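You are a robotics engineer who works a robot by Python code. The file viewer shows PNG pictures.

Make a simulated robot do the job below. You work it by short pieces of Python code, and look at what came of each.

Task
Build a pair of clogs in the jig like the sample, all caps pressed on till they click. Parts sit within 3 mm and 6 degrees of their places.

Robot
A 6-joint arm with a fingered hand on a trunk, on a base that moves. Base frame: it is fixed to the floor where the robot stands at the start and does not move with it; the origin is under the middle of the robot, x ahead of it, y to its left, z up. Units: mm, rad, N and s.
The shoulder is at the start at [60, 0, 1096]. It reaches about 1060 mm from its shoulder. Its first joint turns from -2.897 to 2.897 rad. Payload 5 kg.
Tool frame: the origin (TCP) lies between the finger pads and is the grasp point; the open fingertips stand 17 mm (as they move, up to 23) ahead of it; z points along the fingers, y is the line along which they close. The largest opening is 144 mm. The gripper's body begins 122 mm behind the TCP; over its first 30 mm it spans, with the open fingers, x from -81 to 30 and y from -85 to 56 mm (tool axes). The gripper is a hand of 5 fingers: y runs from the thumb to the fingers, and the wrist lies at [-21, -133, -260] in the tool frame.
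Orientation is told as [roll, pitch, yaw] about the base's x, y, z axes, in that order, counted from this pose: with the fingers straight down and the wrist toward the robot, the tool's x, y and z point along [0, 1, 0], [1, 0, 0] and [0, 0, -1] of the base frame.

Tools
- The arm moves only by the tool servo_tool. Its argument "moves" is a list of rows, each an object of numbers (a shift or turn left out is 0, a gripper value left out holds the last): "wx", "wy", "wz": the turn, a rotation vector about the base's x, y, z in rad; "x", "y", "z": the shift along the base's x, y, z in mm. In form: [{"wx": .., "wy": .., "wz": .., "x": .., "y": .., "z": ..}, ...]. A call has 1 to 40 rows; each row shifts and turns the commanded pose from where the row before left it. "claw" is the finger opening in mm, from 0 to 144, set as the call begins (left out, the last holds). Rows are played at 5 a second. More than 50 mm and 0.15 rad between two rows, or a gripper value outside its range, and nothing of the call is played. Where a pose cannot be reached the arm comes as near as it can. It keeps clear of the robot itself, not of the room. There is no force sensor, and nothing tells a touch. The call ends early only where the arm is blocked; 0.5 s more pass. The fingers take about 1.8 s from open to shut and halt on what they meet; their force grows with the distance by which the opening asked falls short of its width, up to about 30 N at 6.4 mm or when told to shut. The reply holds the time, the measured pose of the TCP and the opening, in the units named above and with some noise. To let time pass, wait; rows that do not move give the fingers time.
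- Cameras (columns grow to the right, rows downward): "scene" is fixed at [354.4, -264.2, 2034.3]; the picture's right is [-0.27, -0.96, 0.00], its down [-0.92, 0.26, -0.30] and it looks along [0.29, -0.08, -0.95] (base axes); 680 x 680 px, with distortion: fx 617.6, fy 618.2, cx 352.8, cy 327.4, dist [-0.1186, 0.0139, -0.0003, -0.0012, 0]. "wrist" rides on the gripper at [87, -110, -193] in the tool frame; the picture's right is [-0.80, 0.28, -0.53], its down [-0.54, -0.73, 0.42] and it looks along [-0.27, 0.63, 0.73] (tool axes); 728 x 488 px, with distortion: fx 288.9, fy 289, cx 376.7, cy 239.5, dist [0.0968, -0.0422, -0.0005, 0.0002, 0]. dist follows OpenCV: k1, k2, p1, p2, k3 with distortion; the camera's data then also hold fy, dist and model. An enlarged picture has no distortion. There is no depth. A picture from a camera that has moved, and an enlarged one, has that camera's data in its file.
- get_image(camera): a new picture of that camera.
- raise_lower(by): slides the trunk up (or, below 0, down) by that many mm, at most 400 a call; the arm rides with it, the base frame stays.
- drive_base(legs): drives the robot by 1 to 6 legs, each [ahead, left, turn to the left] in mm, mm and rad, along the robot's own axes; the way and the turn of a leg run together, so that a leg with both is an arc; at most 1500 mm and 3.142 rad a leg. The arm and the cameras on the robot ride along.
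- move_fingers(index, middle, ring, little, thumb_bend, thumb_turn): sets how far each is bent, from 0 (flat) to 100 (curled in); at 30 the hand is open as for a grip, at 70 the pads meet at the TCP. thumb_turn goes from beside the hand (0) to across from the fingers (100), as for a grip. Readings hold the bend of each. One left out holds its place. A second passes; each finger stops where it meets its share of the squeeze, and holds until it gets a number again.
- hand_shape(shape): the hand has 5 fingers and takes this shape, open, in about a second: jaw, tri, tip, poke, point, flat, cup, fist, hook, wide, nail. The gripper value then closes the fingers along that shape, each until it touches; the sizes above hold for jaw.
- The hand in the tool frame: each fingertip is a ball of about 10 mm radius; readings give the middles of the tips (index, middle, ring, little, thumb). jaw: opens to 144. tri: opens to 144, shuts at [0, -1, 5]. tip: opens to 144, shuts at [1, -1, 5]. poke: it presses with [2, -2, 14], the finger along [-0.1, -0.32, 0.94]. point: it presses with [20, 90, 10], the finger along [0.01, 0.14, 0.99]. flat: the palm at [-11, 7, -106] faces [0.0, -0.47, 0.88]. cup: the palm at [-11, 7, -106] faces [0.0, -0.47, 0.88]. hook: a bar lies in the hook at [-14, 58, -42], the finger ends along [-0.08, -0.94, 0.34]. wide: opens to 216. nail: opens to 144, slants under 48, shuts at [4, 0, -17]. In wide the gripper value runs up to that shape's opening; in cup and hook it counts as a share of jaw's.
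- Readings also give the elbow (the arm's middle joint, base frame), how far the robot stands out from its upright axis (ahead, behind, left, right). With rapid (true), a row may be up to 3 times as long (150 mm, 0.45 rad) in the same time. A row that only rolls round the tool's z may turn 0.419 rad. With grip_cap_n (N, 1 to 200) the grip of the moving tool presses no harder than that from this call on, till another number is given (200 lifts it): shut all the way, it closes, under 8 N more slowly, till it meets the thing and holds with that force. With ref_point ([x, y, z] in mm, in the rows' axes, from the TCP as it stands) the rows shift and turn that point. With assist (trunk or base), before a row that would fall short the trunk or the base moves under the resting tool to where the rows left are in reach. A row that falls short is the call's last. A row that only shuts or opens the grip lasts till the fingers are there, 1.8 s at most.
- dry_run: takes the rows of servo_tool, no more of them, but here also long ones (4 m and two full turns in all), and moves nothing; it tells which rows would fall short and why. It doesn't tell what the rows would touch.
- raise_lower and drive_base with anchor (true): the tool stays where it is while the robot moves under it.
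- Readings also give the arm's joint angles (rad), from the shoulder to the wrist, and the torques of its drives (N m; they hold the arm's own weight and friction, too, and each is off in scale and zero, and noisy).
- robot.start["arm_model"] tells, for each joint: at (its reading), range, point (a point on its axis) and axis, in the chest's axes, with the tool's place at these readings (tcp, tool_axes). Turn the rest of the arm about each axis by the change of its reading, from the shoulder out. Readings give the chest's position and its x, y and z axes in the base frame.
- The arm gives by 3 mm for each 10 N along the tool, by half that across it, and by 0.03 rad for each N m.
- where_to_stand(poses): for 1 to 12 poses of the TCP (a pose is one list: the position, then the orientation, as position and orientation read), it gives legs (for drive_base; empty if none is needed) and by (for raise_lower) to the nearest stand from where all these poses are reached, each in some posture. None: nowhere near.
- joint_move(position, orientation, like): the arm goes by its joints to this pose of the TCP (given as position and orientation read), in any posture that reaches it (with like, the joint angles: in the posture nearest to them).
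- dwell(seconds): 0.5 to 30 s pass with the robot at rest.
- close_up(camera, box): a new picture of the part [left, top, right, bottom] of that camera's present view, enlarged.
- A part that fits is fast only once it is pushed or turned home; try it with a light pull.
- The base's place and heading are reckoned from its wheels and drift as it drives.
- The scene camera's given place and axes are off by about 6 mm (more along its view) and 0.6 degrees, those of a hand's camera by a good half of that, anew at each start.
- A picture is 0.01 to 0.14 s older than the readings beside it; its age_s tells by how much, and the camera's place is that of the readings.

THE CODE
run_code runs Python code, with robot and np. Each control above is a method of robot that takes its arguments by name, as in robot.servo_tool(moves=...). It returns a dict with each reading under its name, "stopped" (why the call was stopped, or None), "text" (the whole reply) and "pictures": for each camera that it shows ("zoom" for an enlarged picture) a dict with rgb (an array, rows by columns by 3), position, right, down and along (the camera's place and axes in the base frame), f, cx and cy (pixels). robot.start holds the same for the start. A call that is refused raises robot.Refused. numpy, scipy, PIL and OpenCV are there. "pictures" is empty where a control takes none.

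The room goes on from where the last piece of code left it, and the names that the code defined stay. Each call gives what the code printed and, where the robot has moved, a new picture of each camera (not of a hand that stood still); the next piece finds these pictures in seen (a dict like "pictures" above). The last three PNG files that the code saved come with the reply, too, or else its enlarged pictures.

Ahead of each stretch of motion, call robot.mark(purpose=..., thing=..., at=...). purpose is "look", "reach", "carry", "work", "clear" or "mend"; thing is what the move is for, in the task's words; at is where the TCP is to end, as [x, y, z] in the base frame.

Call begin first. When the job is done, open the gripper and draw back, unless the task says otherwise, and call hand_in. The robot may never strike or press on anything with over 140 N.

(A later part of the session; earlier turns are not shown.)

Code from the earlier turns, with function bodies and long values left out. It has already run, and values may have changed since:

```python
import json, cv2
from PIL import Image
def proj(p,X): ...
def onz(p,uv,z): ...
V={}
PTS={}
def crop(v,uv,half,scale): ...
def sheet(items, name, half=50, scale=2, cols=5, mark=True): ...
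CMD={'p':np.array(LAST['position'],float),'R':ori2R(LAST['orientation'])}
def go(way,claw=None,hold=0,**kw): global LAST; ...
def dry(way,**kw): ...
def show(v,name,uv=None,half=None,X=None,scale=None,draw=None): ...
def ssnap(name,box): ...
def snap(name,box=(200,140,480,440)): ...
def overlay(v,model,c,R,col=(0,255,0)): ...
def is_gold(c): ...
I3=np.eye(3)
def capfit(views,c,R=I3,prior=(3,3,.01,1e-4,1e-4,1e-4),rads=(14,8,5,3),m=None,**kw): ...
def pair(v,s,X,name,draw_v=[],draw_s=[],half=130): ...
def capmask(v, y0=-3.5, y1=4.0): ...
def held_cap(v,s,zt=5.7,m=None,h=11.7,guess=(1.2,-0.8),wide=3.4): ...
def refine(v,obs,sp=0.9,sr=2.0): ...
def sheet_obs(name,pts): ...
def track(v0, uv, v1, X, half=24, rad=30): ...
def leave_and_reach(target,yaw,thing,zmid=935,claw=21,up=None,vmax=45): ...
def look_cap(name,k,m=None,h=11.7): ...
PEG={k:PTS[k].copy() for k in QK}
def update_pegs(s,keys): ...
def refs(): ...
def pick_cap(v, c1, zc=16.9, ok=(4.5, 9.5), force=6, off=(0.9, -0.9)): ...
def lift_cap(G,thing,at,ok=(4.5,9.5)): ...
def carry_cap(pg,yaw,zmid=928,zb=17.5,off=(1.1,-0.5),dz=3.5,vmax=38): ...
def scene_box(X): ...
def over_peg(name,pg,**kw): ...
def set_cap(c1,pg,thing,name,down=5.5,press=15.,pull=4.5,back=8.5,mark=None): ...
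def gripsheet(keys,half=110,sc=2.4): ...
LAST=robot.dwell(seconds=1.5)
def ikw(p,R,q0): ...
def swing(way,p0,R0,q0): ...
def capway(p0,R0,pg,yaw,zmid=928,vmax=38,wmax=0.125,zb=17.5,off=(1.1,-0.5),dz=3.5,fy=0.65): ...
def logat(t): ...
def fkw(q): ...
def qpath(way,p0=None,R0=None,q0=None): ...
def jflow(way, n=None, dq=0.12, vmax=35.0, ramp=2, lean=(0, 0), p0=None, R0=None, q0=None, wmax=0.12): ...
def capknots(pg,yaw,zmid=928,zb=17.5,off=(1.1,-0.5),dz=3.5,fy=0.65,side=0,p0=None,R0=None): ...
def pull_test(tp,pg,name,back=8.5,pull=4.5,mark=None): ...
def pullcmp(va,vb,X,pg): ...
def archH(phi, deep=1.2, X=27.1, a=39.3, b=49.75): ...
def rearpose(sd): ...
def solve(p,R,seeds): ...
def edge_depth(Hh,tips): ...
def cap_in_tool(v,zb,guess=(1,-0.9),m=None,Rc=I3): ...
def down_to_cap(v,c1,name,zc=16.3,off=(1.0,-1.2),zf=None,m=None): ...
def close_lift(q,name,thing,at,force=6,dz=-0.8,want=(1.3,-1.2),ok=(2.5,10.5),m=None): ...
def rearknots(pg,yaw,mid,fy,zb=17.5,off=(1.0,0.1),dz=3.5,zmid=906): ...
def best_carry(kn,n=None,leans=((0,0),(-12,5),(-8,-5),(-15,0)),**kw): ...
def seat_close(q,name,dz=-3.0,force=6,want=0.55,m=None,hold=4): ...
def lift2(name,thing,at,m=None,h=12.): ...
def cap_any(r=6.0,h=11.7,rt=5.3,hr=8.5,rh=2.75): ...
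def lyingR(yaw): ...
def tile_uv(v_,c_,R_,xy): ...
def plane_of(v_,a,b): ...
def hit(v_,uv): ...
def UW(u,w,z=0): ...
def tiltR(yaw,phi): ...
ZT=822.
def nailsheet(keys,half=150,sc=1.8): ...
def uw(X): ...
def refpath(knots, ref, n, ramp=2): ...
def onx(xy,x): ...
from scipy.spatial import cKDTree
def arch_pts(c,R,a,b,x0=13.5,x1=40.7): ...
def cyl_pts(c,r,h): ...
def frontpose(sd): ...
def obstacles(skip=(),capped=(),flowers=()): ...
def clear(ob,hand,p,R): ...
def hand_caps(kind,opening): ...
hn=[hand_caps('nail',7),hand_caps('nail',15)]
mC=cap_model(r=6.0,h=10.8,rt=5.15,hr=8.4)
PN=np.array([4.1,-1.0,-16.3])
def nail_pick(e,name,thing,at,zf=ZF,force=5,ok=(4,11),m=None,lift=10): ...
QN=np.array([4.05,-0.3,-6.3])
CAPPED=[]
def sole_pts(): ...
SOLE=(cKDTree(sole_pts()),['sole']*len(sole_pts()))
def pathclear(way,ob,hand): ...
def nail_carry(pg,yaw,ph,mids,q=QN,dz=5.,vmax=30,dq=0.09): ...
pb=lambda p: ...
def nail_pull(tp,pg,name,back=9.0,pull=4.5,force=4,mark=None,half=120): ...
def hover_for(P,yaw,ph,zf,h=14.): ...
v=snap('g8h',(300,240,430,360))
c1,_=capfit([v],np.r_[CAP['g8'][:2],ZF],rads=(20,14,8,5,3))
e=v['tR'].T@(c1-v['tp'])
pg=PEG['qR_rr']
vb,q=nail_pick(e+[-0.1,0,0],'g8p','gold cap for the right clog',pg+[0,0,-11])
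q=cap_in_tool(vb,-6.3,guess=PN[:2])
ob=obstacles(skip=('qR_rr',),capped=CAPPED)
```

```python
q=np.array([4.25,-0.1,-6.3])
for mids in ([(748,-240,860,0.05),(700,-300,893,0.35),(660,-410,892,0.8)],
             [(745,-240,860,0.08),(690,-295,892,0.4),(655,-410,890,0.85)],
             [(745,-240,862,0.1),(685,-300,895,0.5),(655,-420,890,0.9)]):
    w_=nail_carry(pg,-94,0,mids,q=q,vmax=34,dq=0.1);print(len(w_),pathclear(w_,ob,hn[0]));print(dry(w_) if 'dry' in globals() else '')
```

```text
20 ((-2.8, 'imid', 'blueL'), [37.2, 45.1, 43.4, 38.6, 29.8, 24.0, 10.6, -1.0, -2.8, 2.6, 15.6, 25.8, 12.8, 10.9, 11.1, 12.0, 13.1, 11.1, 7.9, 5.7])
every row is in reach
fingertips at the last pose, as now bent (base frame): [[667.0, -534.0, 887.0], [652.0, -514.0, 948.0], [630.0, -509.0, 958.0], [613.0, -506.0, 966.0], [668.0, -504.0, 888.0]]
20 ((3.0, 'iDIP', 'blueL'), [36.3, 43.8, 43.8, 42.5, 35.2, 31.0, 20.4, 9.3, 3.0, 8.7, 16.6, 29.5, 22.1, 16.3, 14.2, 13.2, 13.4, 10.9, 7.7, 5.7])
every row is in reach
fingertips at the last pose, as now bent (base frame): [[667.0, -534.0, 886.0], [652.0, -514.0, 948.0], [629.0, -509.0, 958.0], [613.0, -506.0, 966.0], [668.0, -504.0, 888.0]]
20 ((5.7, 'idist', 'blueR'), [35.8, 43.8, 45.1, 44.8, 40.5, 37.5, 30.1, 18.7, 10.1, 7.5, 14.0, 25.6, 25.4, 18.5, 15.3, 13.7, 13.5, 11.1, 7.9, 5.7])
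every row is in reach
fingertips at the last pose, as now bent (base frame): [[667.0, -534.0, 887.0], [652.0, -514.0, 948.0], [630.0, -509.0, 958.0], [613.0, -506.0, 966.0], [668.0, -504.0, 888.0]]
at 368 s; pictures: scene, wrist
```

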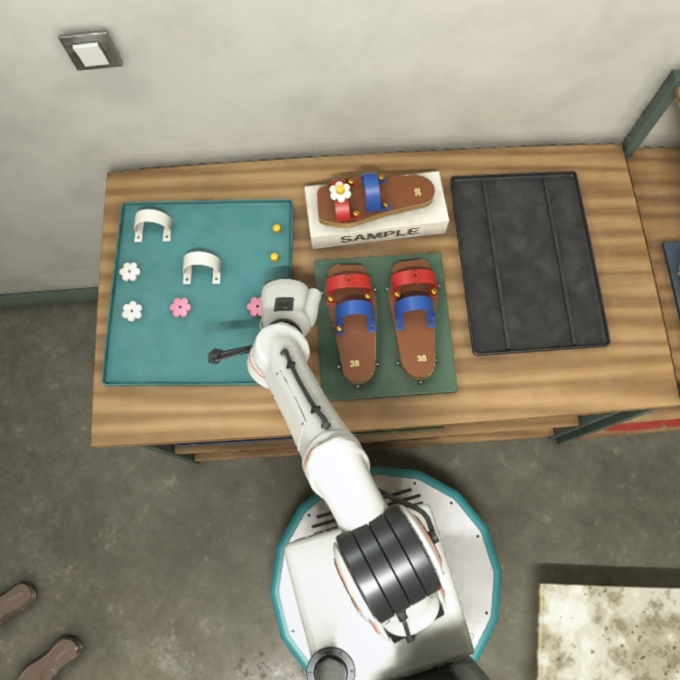

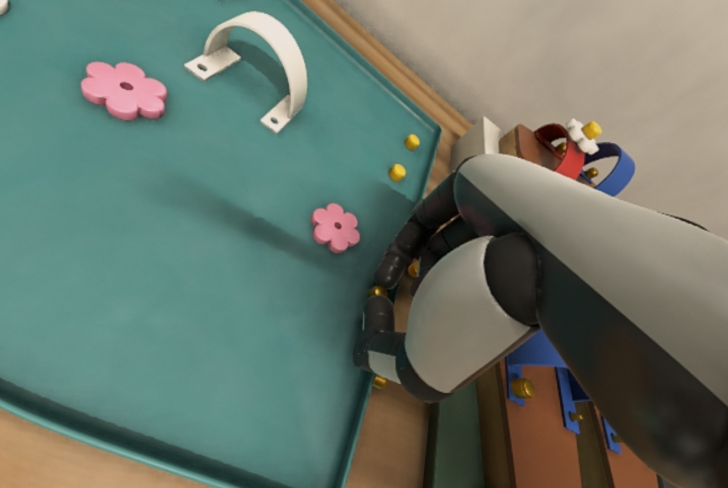

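```python
way=nail_carry(pg,-94,0,[(742,-240,862,0.1),(672,-300,893,0.5),(646,-420,890,0.9)],q=q,vmax=34,dq=0.1)
pc=pathclear(way,ob,hn[0]);print(len(way),pc);assert pc[0][0]>5
go(way)
v=snap('rr1',(150,75,440,400))
print([k for k in PTS])
Image.fromarray(v['rgb']).resize((v['rgb'].shape[1]*2//3,v['rgb'].shape[0]*2//3)).save('a.png')
```

```text
20 ((5.7, 'idist', 'blueR'), [36.0, 43.5, 44.4, 44.5, 39.7, 37.9, 31.5, 22.9, 16.4, 18.1, 24.2, 34.3, 30.2, 25.8, 22.3, 18.1, 14.4, 10.3, 7.4, 5.7])
t 372.4 cmd [ 664.9 -520.4  871.1] meas-cmd [-1.3 -0.1 -1.2] [-2. -1.  1.] open 7.0 stop None tq [-1.91, -22.74, 0.3, -8.74, -2.73, -0.01, 0.1]
['Ltoe', 'Lbo', 'Lbi', 'Lho', 'Lhi', 'Lheel', 'Rtoe', 'Rbo', 'Rbi', 'Rho', 'Rhi', 'Rheel', 'pR_rl', 'pR_rr', 'pR_fl', 'pR_fr', 'pL_rl', 'pL_rr', 'pL_fl', 'pL_fr', 'hL_fr', 'hL_fl', 'hL_rr', 'hL_rl', 'hR_fr', 'hR_fl', 'hR_rr', 'hR_rl', 'qL_rl', 'qL_rr', 'qL_fl', 'qL_fr', 'qR_rl', 'qR_rr', 'qR_fl', 'qR_fr', 'rN_l', 'rN_r', 'bN_l', 'bN_r', 'bF_l', 'bF_r', 'rF_l', 'rF_r', 'fW1', 'fW2', 'fP1', 'fP2', 'rN_pin', 'rF_pin', 'cqL_rl', 'cqL_rr', 'cqR_rl', 'cqR_rr']
at 372 s; pictures: scene, wrist, a.png
```

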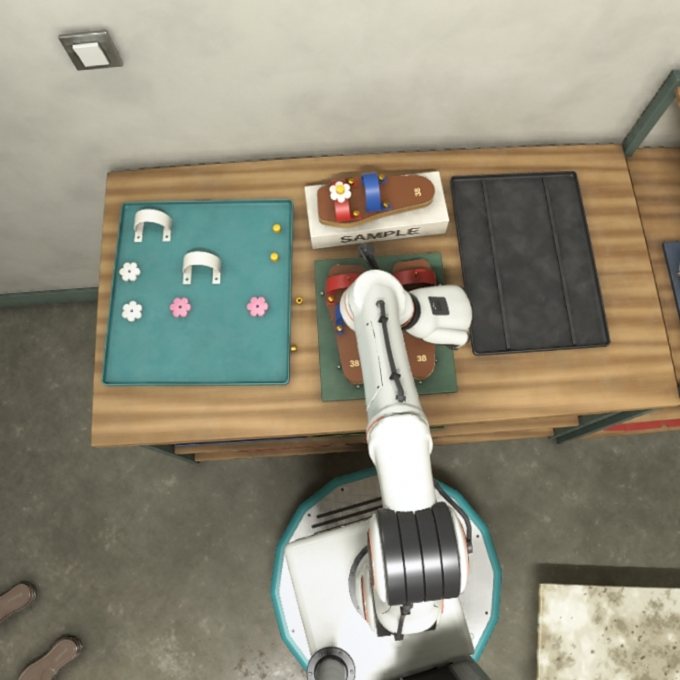

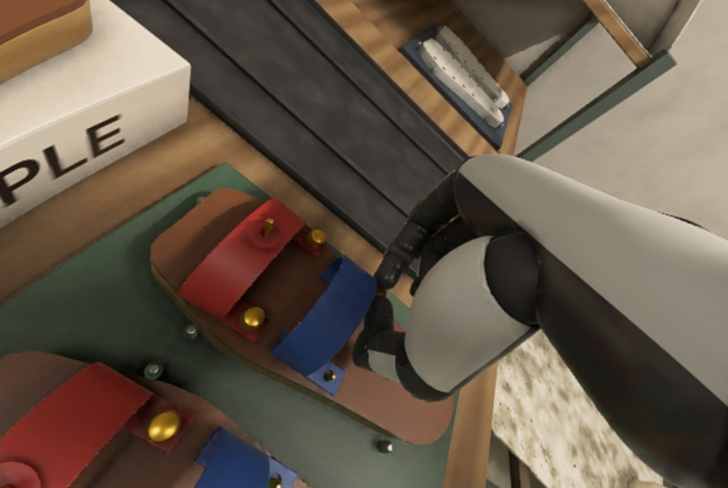

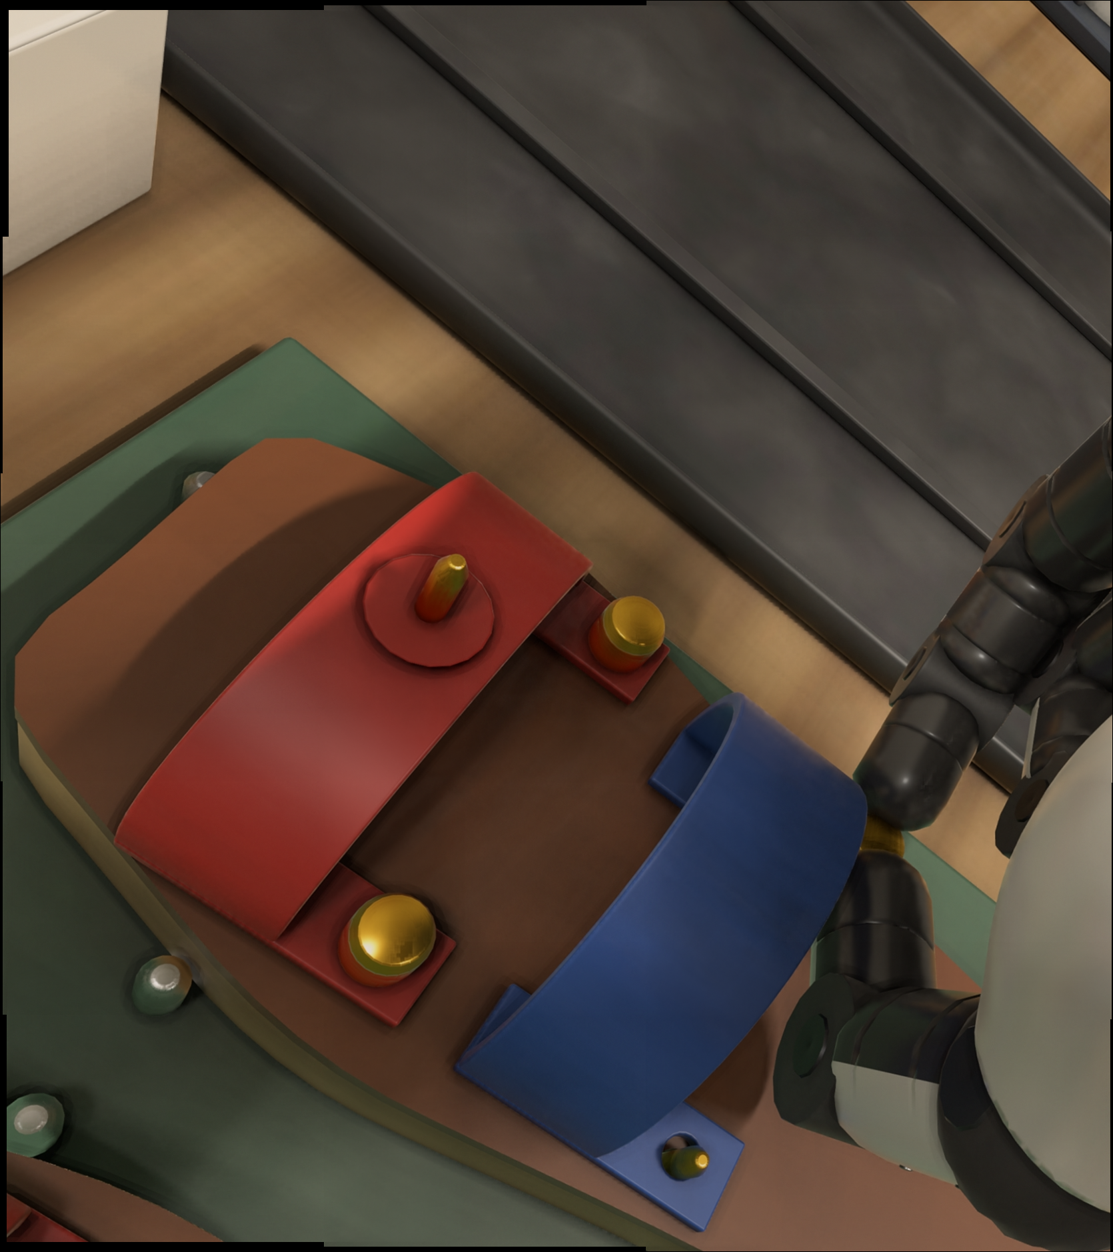

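```python
v2=snap('rr1',(130,150,440,470));v=v2
PTS['cqR_rl']=PEG['qR_rl'];PTS['cqL_rr']=PEG['qL_rr']
sheet([('rr1',k) for k in ('Rbi','Lbi','Rhi','cqR_rl','Rtoe')],'s',half=40,scale=3,cols=3)
print(LAST['fingertips'],LAST['opening'])
show(v,'a',X=pg+[0,0,8],half=130,draw=[pb(pg),overlay(v,mC,v['tp']+v['tR']@q,I3)])
```

```text
[[5.7, 12.5, -16.3], [-12.1, -4.9, -77.3], [-35.6, -8.7, -86.8], [-51.6, -10.1, -95.1], [3.3, -16.2, -16.9]] 7.0
at 372 s; pictures: s.png, a.png
```

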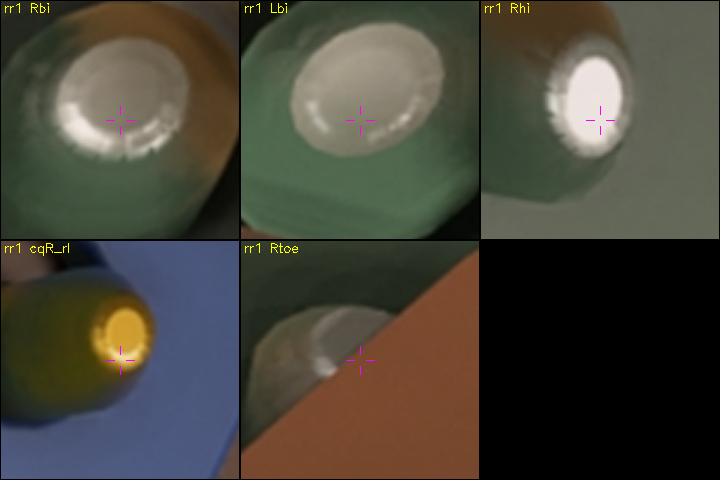

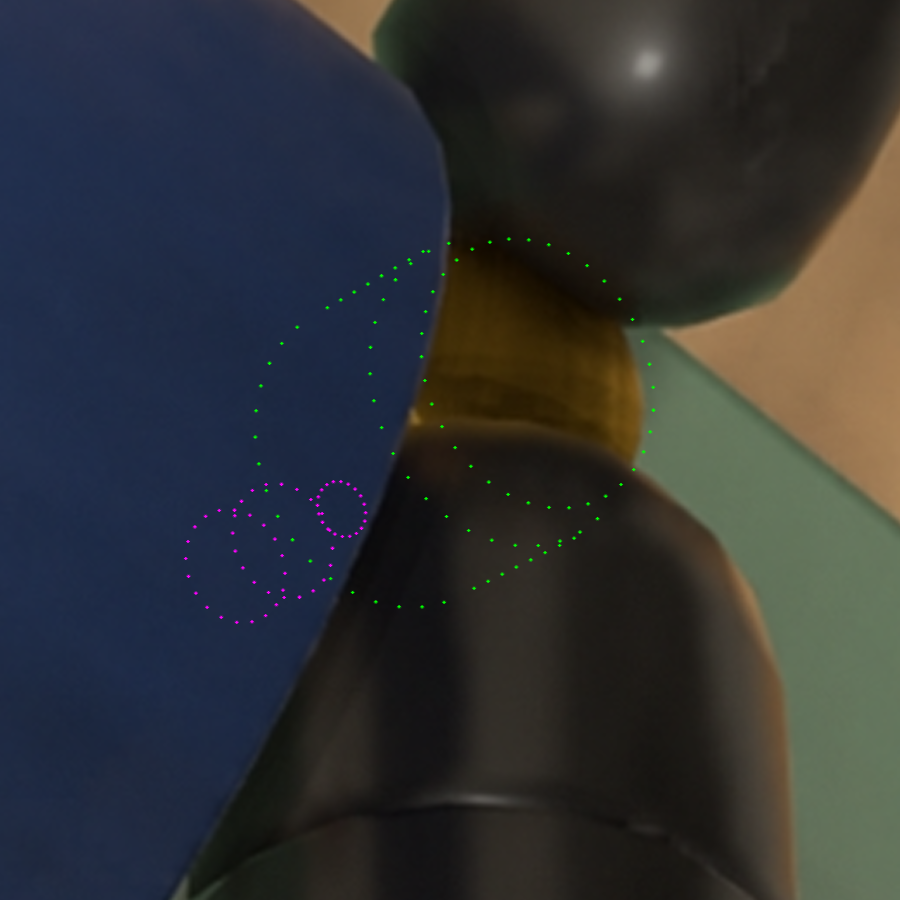

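```python
refine(v,sheet_obs('s',[(123,93),(368,86),(594,92),(125,332)]))
cc=v['tp']+v['tR']@q;print(cc,pg,cc-pg)
snap('rr1g',(310,250,440,350));nailsheet(['g8pb','rr1g'])
```

```text
view rr1 true-cmd [ 0.43  0.99 -0.83] res 1.3
[ 669.59 -519.6   876.56] [ 669.16 -519.8   872.39] [0.42 0.2  4.17]
at 372 s; pictures: cmp.png
```

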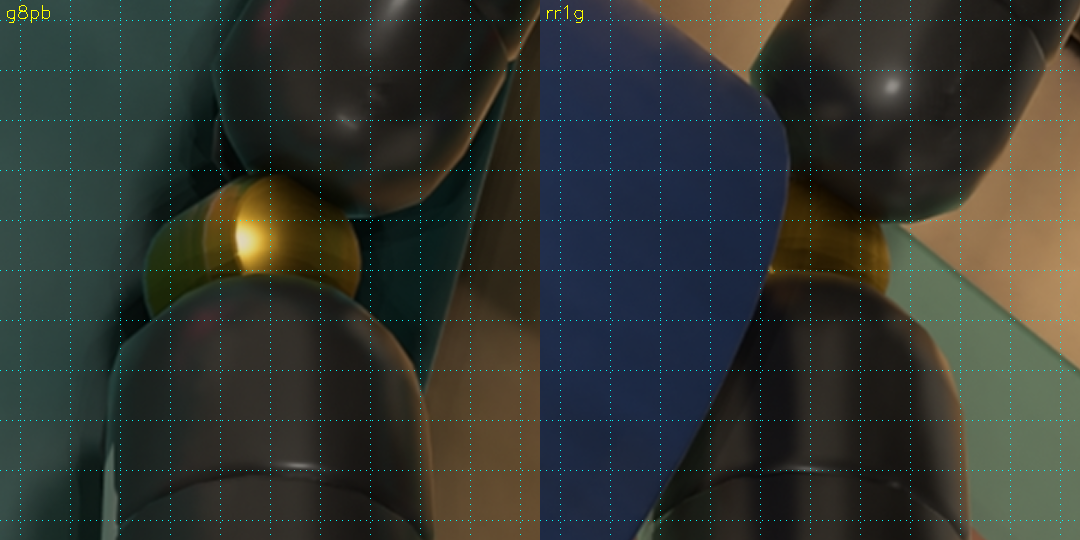

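```python
ims=[]
for k in ('g8pb','rr1g'):
    v_=V[k];u=proj(v_,v_['tp']+v_['tR']@[3.0,-0.4,-16])[0];im=crop(v_,u,75,4).astype(float)
    im=(255*(im/255)**0.6).astype(np.uint8).copy()
    for x in range(0,im.shape[1],50): im[::6,x]=(0,255,255);im[x,::6]=(0,255,255)
    ims.append(im)
Image.fromarray(np.hstack(ims)).save('cmp.png')
v_=V['rr1g'];f=lambda t:proj(v_,v_['tp']+v_['tR']@np.array(t,float))[0]
b=f([3,-0.4,-16]);print([((f(np.array([3,-0.4,-16])+d)-b)*4).round(1) for d in np.eye(3)])
```

```text
[array([-24.5, -15.2]), array([  8.4, -26. ]), array([-16.8,   8.9])]
at 372 s; pictures: cmp.png
```

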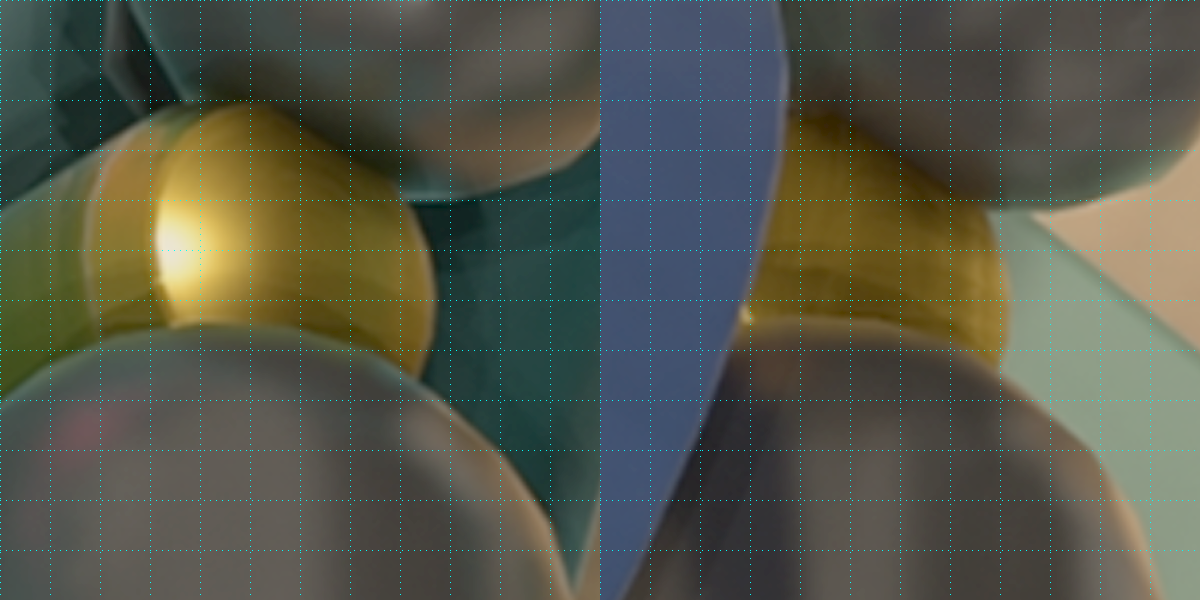

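```python
q=np.array([4.55,-0.25,-5.5]);cc=v['tp']+v['tR']@q;print(cc-pg)
tp=CMD['p']-(cc-pg)
r=go([(tp+[0,0,2.0],None),(tp+[0,0,-5.3],None,1.6)]);print(r['fingertips'][0],r['fingertips'][4])
snap('rr2g',(310,250,440,350));nailsheet(['rr1g','rr2g'])
```

```text
[0.73 0.33 3.37]
t 373.9 cmd [ 664.2 -520.7  862.4] meas-cmd [-0.3 -0.1 -0.7] [-2. -1.  1.] open 7.0 stop None tq [-0.73, -23.26, 0.0, -8.29, -2.64, 0.09, 0.17]
[5.7, 12.5, -16.3] [3.3, -16.2, -16.9]
at 374 s; pictures: scene, wrist, cmp.png
```

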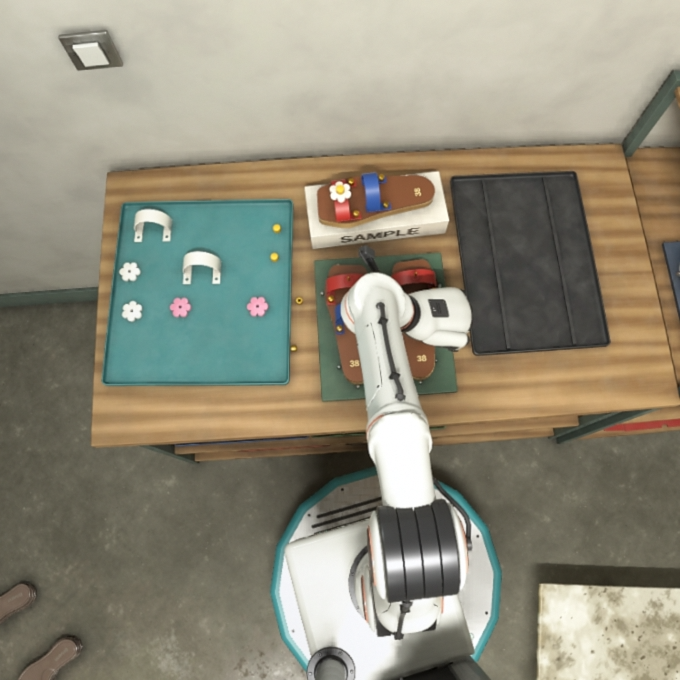

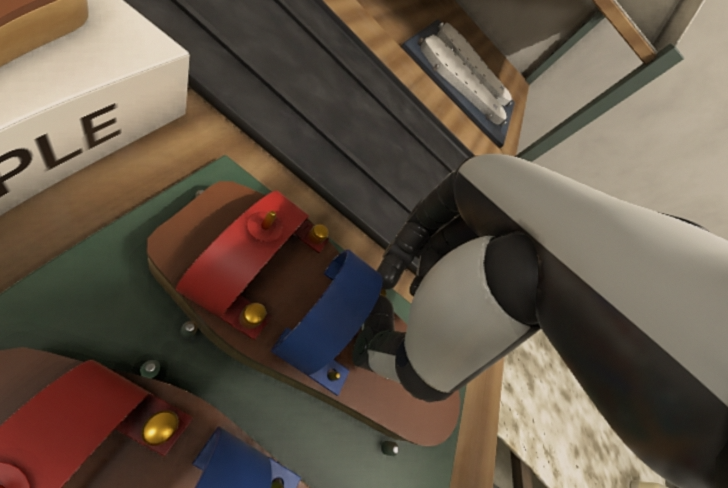

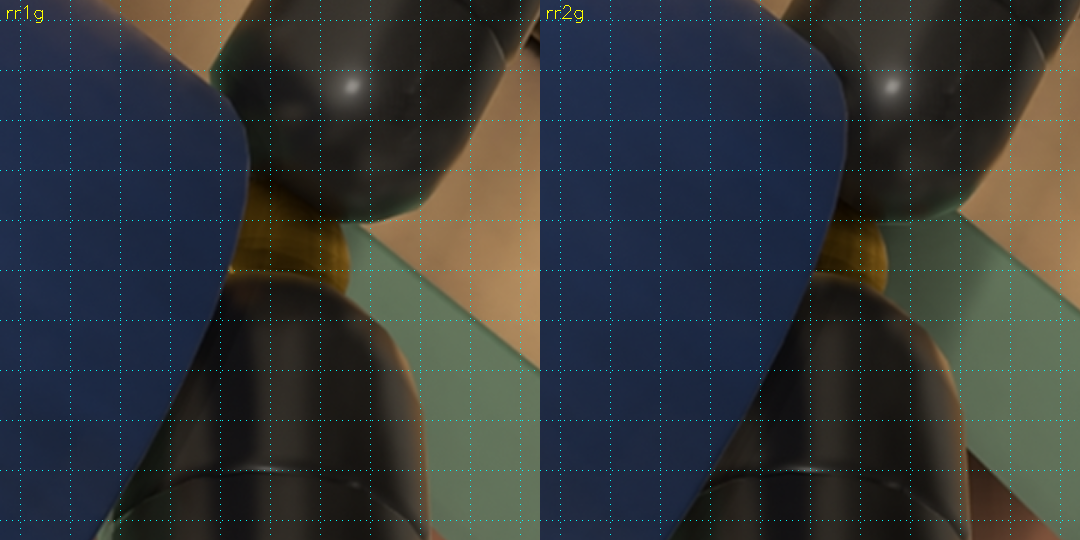

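```python
robot.mark(purpose='work',thing='gold cap on the right clog',at=list(map(float,tp+[0,0,-8.5])))
r=go([(tp+[0,0,-15.0],None,1.6)],grip_cap_n=20,hold=1);print(r['fingertips'][0],r['fingertips'][4])
v=snap('rr3',(130,150,440,470))
sheet([('rr3',k) for k in ('Rbi','Lbi','Rhi','cqR_rl','Rtoe')],'s',half=40,scale=3,cols=3)
snap('rr3g',(310,250,440,350));nailsheet(['rr2g','rr3g'])
```

```text
t 375.6 cmd [ 664.2 -520.7  852.7] meas-cmd [-2.8 -1.1  5.1] [ -9. -10.   1.] open 8.4 stop None tq [-1.13, -16.54, 0.36, -5.89, -1.39, -0.55, 0.11]
[5.4, 11.7, -16.8] [2.4, -15.0, -19.3]
at 376 s; pictures: scene, wrist, s.png, cmp.png
```

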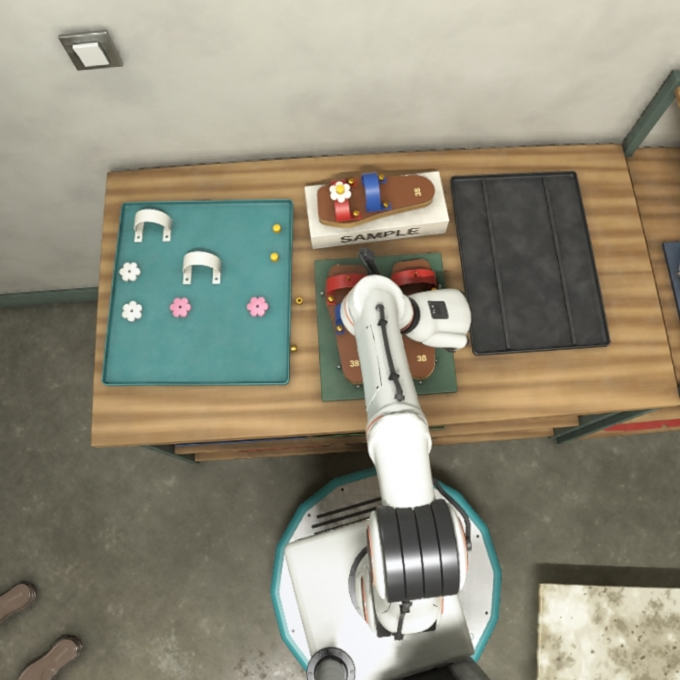

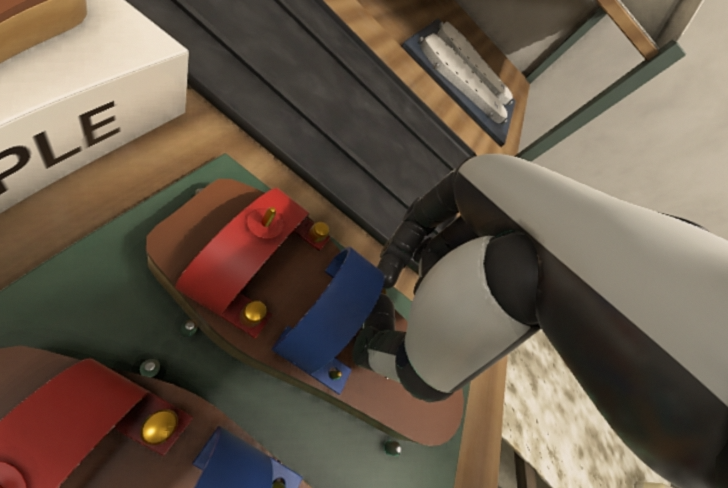

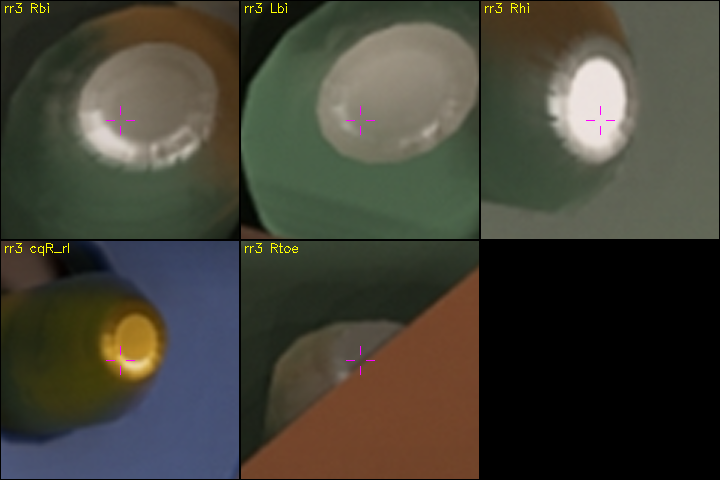

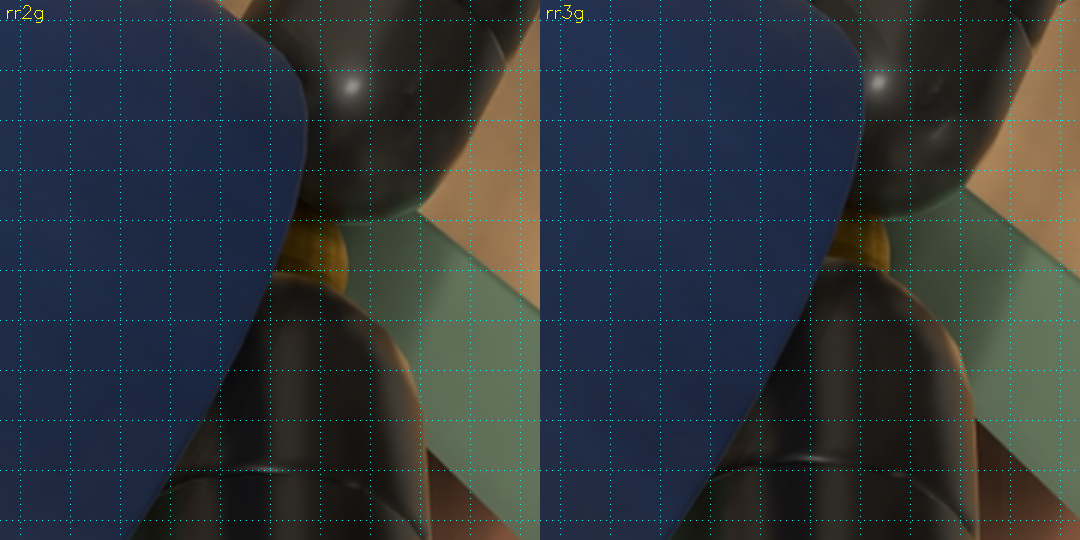

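```python
refine(v,sheet_obs('s',[(149,98),(398,90),(599,98),(135,338)]))
print(v['tp']+v['tR']@[4.5,0,-5.9],pg)
nail_pull(tp,pg,'rrp',mark=PEG['qR_rl']+[0,0,-4])
```

```text
view rr3 true-cmd [-0.57  0.94  5.42] res 0.9
[ 668.05 -520.06  864.09] [ 669.16 -519.8   872.39]
t 376.5 cmd [ 664.2 -520.7  858.7] meas-cmd [-1.1 -0.9  0.5] [-3. -6.  2.] open 6.3 stop None tq [-1.03, -20.46, -0.3, -7.33, -1.84, 0.28, 0.09]
t 377.6 cmd [ 664.2 -520.7  863.2] meas-cmd [-2.1  0.5  0.3] [-3. -3.  1.] open 6.4 stop None tq [-1.32, -23.04, 0.07, -9.17, -2.36, 0.03, -0.01]
[5.7, 11.7, -16.0] [3.8, -15.2, -18.5]
tracked 1.0
at 378 s; pictures: scene, wrist, cmp.png
```

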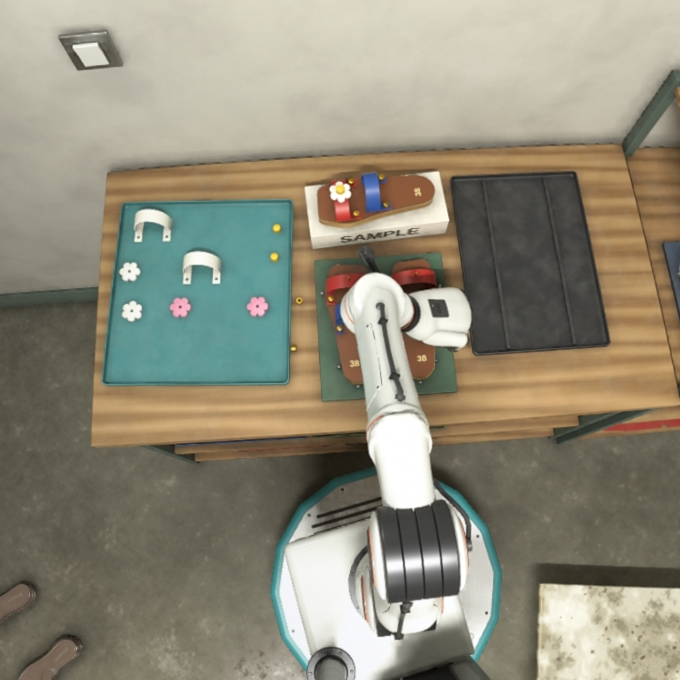

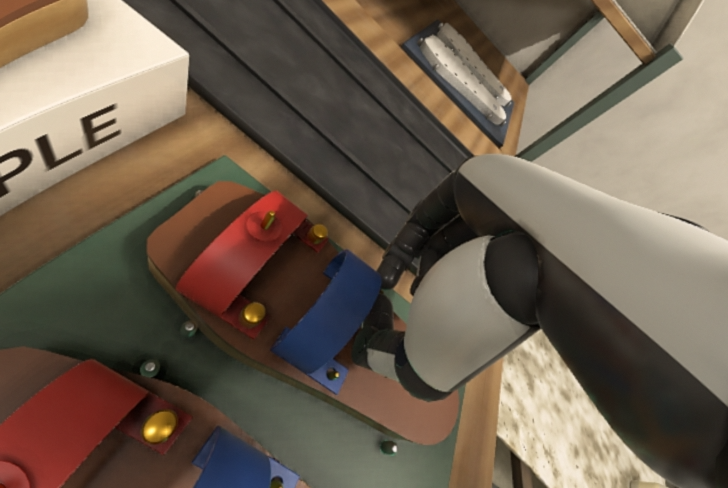

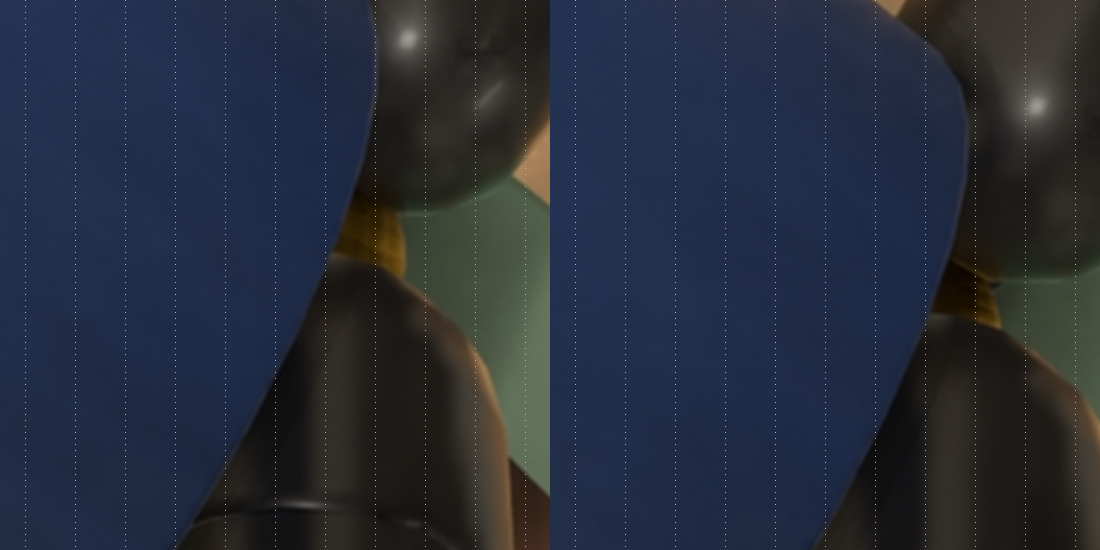

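```python
CAPPED.append('qR_rr')
print([k for k in V][-40:])
for k in ('Lbo','Lho','Lheel','Ltoe'): print(k,uw(PTS[k]))
for k in ('qL_rl','qL_fl'): print(k,uw(PEG[k]))
s=ssnap('fall1',(270,280,340,370))
Image.fromarray(s['rgb']).resize((s['rgb'].shape[1]*2,s['rgb'].shape[0]*2),Image.BICUBIC).save('a.png')
```

```text
['k8', 'fl2', 'k8a', 'k8b', 'k8c', 'Sdrop3', 'drop4', 'p1', 'p2', 'p3', 'p4', 'p5', 'p6', 'p7', 'p8', 'Sfull', 'p9', 'Sp9', 'p10', 'Sp10', 'Sp10b', 'q1', 'q2a', 'q2b', 'q3', 'Sq3', 'q4', 'q5', 'q6a', 'q6b', 'g8h', 'g8pa', 'g8pb', 'rr1', 'rr1g', 'rr2g', 'rr3', 'rr3g', 'rrpa', 'rrpb']
Lbo [ 97.9 -83.  847.7]
Lho [ -56.7 -117.1  847.7]
Lheel [ -96.2 -154.8  847.6]
Ltoe [ 158.9 -114.7  847.7]
qL_rl [  14.2 -119.   872.4]
qL_fl [  76.7 -102.7  872.4]
at 378 s; pictures: a.png
```

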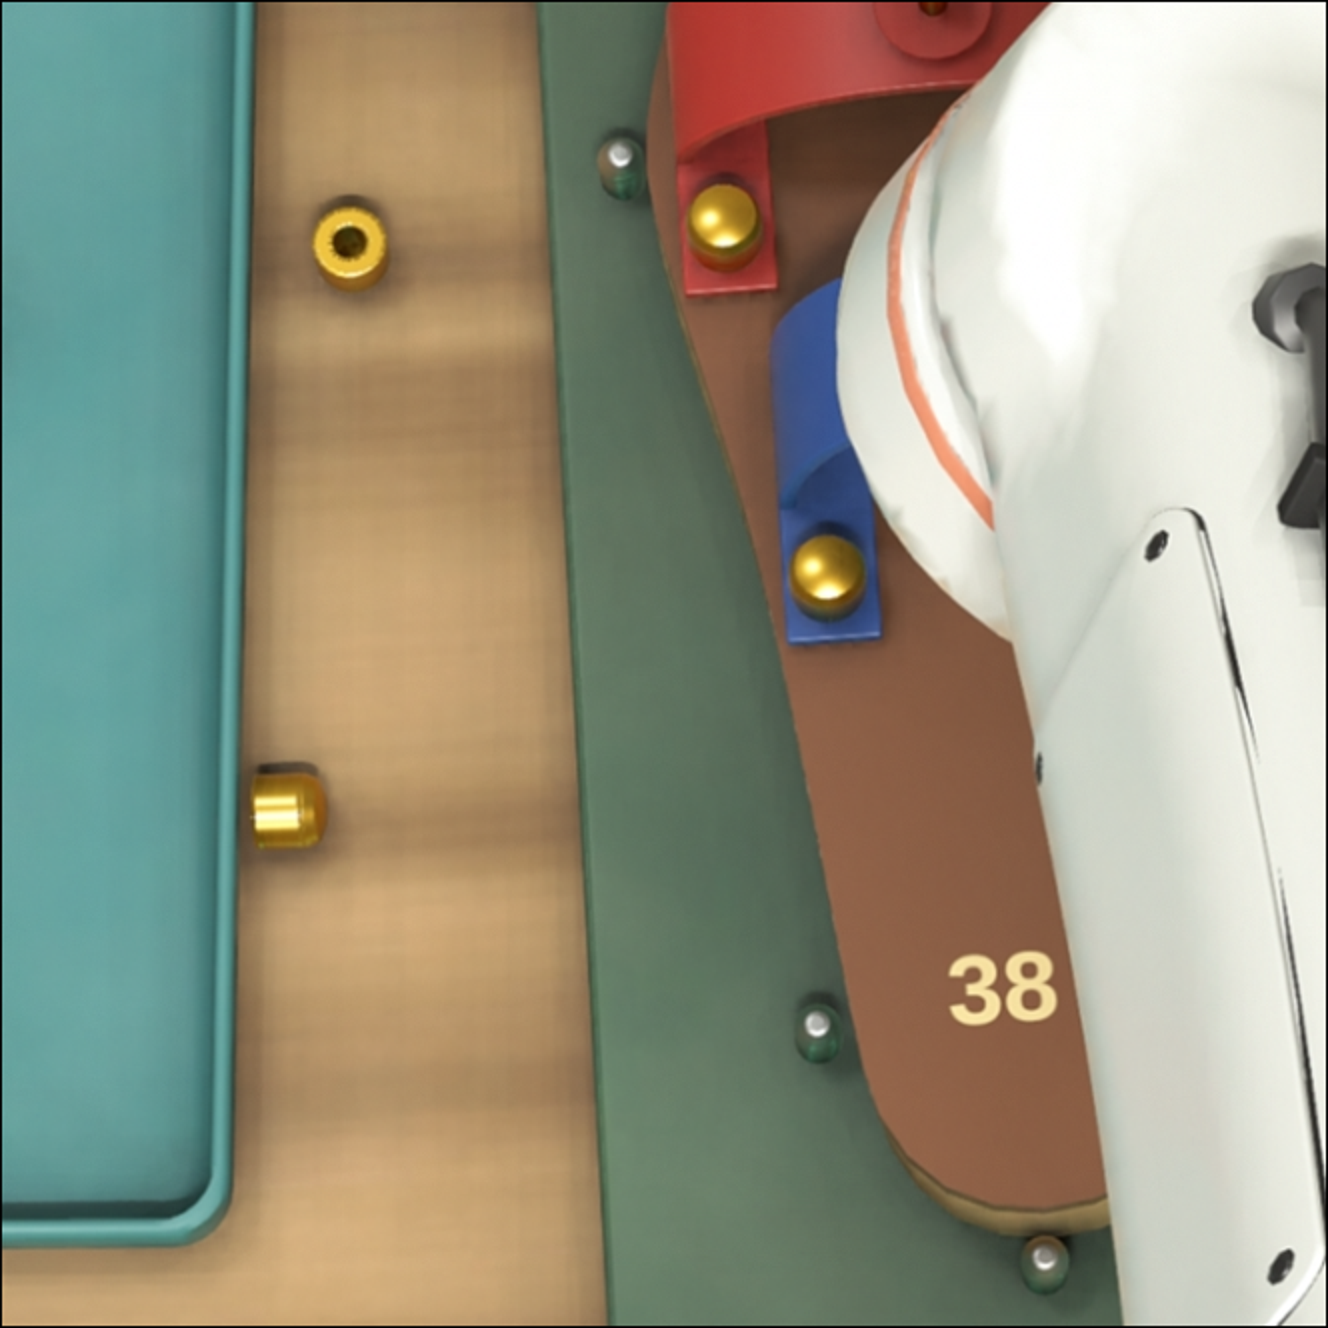

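```python
s=V['fall1']
g7m=onz(s,np.array([290,811])/2,ZT+6);g7o=onz(s,np.array([252,811])/2,ZT+6);g3r=onz(s,np.array([350,242])/2,ZT+11.7)
print('g7 mid',g7m,uw(g7m),'open',uw(g7o),'g3',g3r,uw(g3r))
for p in ((252,242),(240,811)): print('wall',uw(onz(s,np.array(p)/2,ZT+9.5)))
for p in ((553,242),(581,811)): print('jig',uw(onz(s,np.array(p)/2,ZT+3)))
WALL=(cKDTree(np.array([UW(u,w,z) for u in np.arange(-78,260,1.) for w,z in [(-18.3,ZT+k) for k in (0,2,4,6,8,9.3)]+[(-15.9+2.4*np.cos(a),ZT+9.3+2.4*np.sin(a)) for a in np.linspace(0,np.pi,7)]+[(-13.5,ZT+k) for k in (3,5,7)]])),['wall']*100000)
ob=obstacles(capped=CAPPED)
JP=(cKDTree(np.vstack([cyl_pts(np.r_[PTS[k][:2],ZT],4,25.7) for k in ('Lbo','Lho','Lheel','Ltoe')])),['jigpin']*100000)
def room(P,yaw,ph,hand,ref=PN):
    R=tiltR(yaw,ph);p=P-R@ref;return [clear(o,hand,p,R) for o in (ob,SOLE,JP,WALL)]
for ph in (-15,-10,-5,0):
    for d in (9,11): print('g7',ph,d,room(UW(-15.3,-18.3-d-10*np.sin(np.radians(-ph)),ZT+10),-15,ph,hn[1]))
for yaw in (-8,-15,-22):
  for ph in (0,5,10,15,20): print('g3',yaw,ph,room(np.r_[g3r[:2],ZT+10],yaw,ph,hn[1]))
ims=[]
for k in ('g8h','p9','q1','p5'):
    v_=V[k];u=proj(v_,v_['tp']+v_['tR']@[3.7,10,-8])[0];im=crop(v_,u,110,2.5).astype(float);im=(255*(im/255)**0.55).astype(np.uint8).copy()
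    f=lambda t:(proj(v_,v_['tp']+v_['tR']@np.array(t,float))[0]-u+110)*2.5
    for x in (-2,4,10):
        a=f([x,13.5,-6.5]);cv2.circle(im,(int(a[0]),int(a[1])),2,(255,0,255),-1)
    cv2.putText(im,k,(5,18),0,0.6,(255,255,0),1);ims.append(im)
Image.fromarray(np.vstack([np.hstack(ims[:2]),np.hstack(ims[2:])])).save('a.png')
```

```text
g7 mid [ 700.27 -244.48  828.  ] [-14.3 -26.8 828. ] open [-14.2 -20.3 828. ] g3 [ 795.61 -279.2   833.7 ] [ 86.8 -35.6 833.7]
wall [ 87.7 -18.3 831.5]
wall [-15.2 -18.6 831.5]
jig [ 89.7 -70.5 825. ]
jig [-13.8 -76.4 825. ]
g7 -15 9 [(-2.7, 'lprox', 'qL_rl'), (2.0, 'lprox', 'sole'), (28.7, 'lDIP', 'jigpin'), (0.4, 'iDIP', 'wall')]
g7 -15 11 [(-4.3, 'lprox', 'qL_rl'), (0.1, 'lprox', 'sole'), (28.0, 'lDIP', 'jigpin'), (2.3, 'iDIP', 'wall')]
g7 -10 9 [(4.3, 'lprox', 'qL_rl'), (7.5, 'lPIP', 'sole'), (33.8, 'lDIP', 'jigpin'), (-0.6, 'iDIP', 'wall')]
g7 -10 11 [(2.5, 'lprox', 'qL_rl'), (5.6, 'lPIP', 'sole'), (33.1, 'lDIP', 'jigpin'), (1.2, 'iDIP', 'wall')]
g7 -5 9 [(10.8, 'lprox', 'qL_rl'), (12.3, 'lPIP', 'sole'), (39.5, 'lDIP', 'jigpin'), (-0.8, 'iDIP', 'wall')]
g7 -5 11 [(9.0, 'lprox', 'qL_rl'), (10.4, 'lPIP', 'sole'), (38.7, 'lDIP', 'jigpin'), (0.5, 'iDIP', 'wall')]
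g7 0 9 [(16.2, 'lPIP', 'qL_rl'), (17.8, 'lPIP', 'sole'), (45.7, 'lDIP', 'jigpin'), (-0.8, 'iDIP', 'wall')]
g7 0 11 [(14.2, 'lPIP', 'qL_rl'), (16.1, 'lPIP', 'sole'), (44.8, 'lDIP', 'jigpin'), (-0.3, 'iDIP', 'wall')]
g3 -8 0 [(-6.7, 'lprox', 'redL'), (7.9, 'lPIP', 'sole'), (13.4, 'rmid', 'jigpin'), (0.4, 'iDIP', 'wall')]
g3 -8 5 [(-0.4, 'lPIP', 'redL'), (14.6, 'lPIP', 'sole'), (17.4, 'rmid', 'jigpin'), (0.4, 'iDIP', 'wall')]
g3 -8 10 [(3.2, 'lPIP', 'redL'), (21.4, 'lPIP', 'sole'), (21.5, 'rmid', 'jigpin'), (0.1, 'iDIP', 'wall')]
g3 -8 15 [(9.8, 'lPIP', 'redL'), (28.1, 'lPIP', 'sole'), (25.5, 'rmid', 'jigpin'), (-0.2, 'iDIP', 'wall')]
g3 -8 20 [(16.6, 'lPIP', 'redL'), (33.9, 'rPIP', 'sole'), (29.5, 'rmid', 'jigpin'), (-0.3, 'iDIP', 'wall')]
g3 -15 0 [(-8.8, 'lprox', 'redL'), (7.0, 'lPIP', 'sole'), (11.8, 'rmid', 'jigpin'), (6.0, 'iDIP', 'wall')]
g3 -15 5 [(-2.4, 'lprox', 'redL'), (13.6, 'lPIP', 'sole'), (15.8, 'rmid', 'jigpin'), (6.0, 'iDIP', 'wall')]
g3 -15 10 [(1.2, 'lPIP', 'redL'), (20.2, 'lPIP', 'sole'), (19.7, 'rmid', 'jigpin'), (5.8, 'imid', 'wall')]
g3 -15 15 [(7.9, 'lPIP', 'redL'), (26.0, 'rPIP', 'sole'), (23.6, 'rmid', 'jigpin'), (5.3, 'imid', 'wall')]
g3 -15 20 [(14.7, 'lPIP', 'redL'), (30.0, 'rPIP', 'sole'), (27.6, 'rmid', 'jigpin'), (4.6, 'imid', 'wall')]
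g3 -22 0 [(-9.8, 'lprox', 'redL'), (6.8, 'lPIP', 'sole'), (10.1, 'rmid', 'jigpin'), (1.4, 'tIP', 'wall')]
g3 -22 5 [(-3.6, 'lprox', 'redL'), (13.1, 'lPIP', 'sole'), (13.8, 'rPIP', 'jigpin'), (1.3, 'tIP', 'wall')]
g3 -22 10 [(0.1, 'lPIP', 'redL'), (18.8, 'rPIP', 'sole'), (17.3, 'rPIP', 'jigpin'), (1.1, 'tIP', 'wall')]
g3 -22 15 [(6.6, 'lPIP', 'redL'), (22.4, 'rPIP', 'sole'), (21.0, 'rPIP', 'jigpin'), (0.9, 'tIP', 'wall')]
g3 -22 20 [(12.3, 'rPIP', 'redL'), (26.6, 'rPIP', 'sole'), (24.7, 'rPIP', 'jigpin'), (0.3, 'tIP', 'wall')]
at 378 s; pictures: a.png
```

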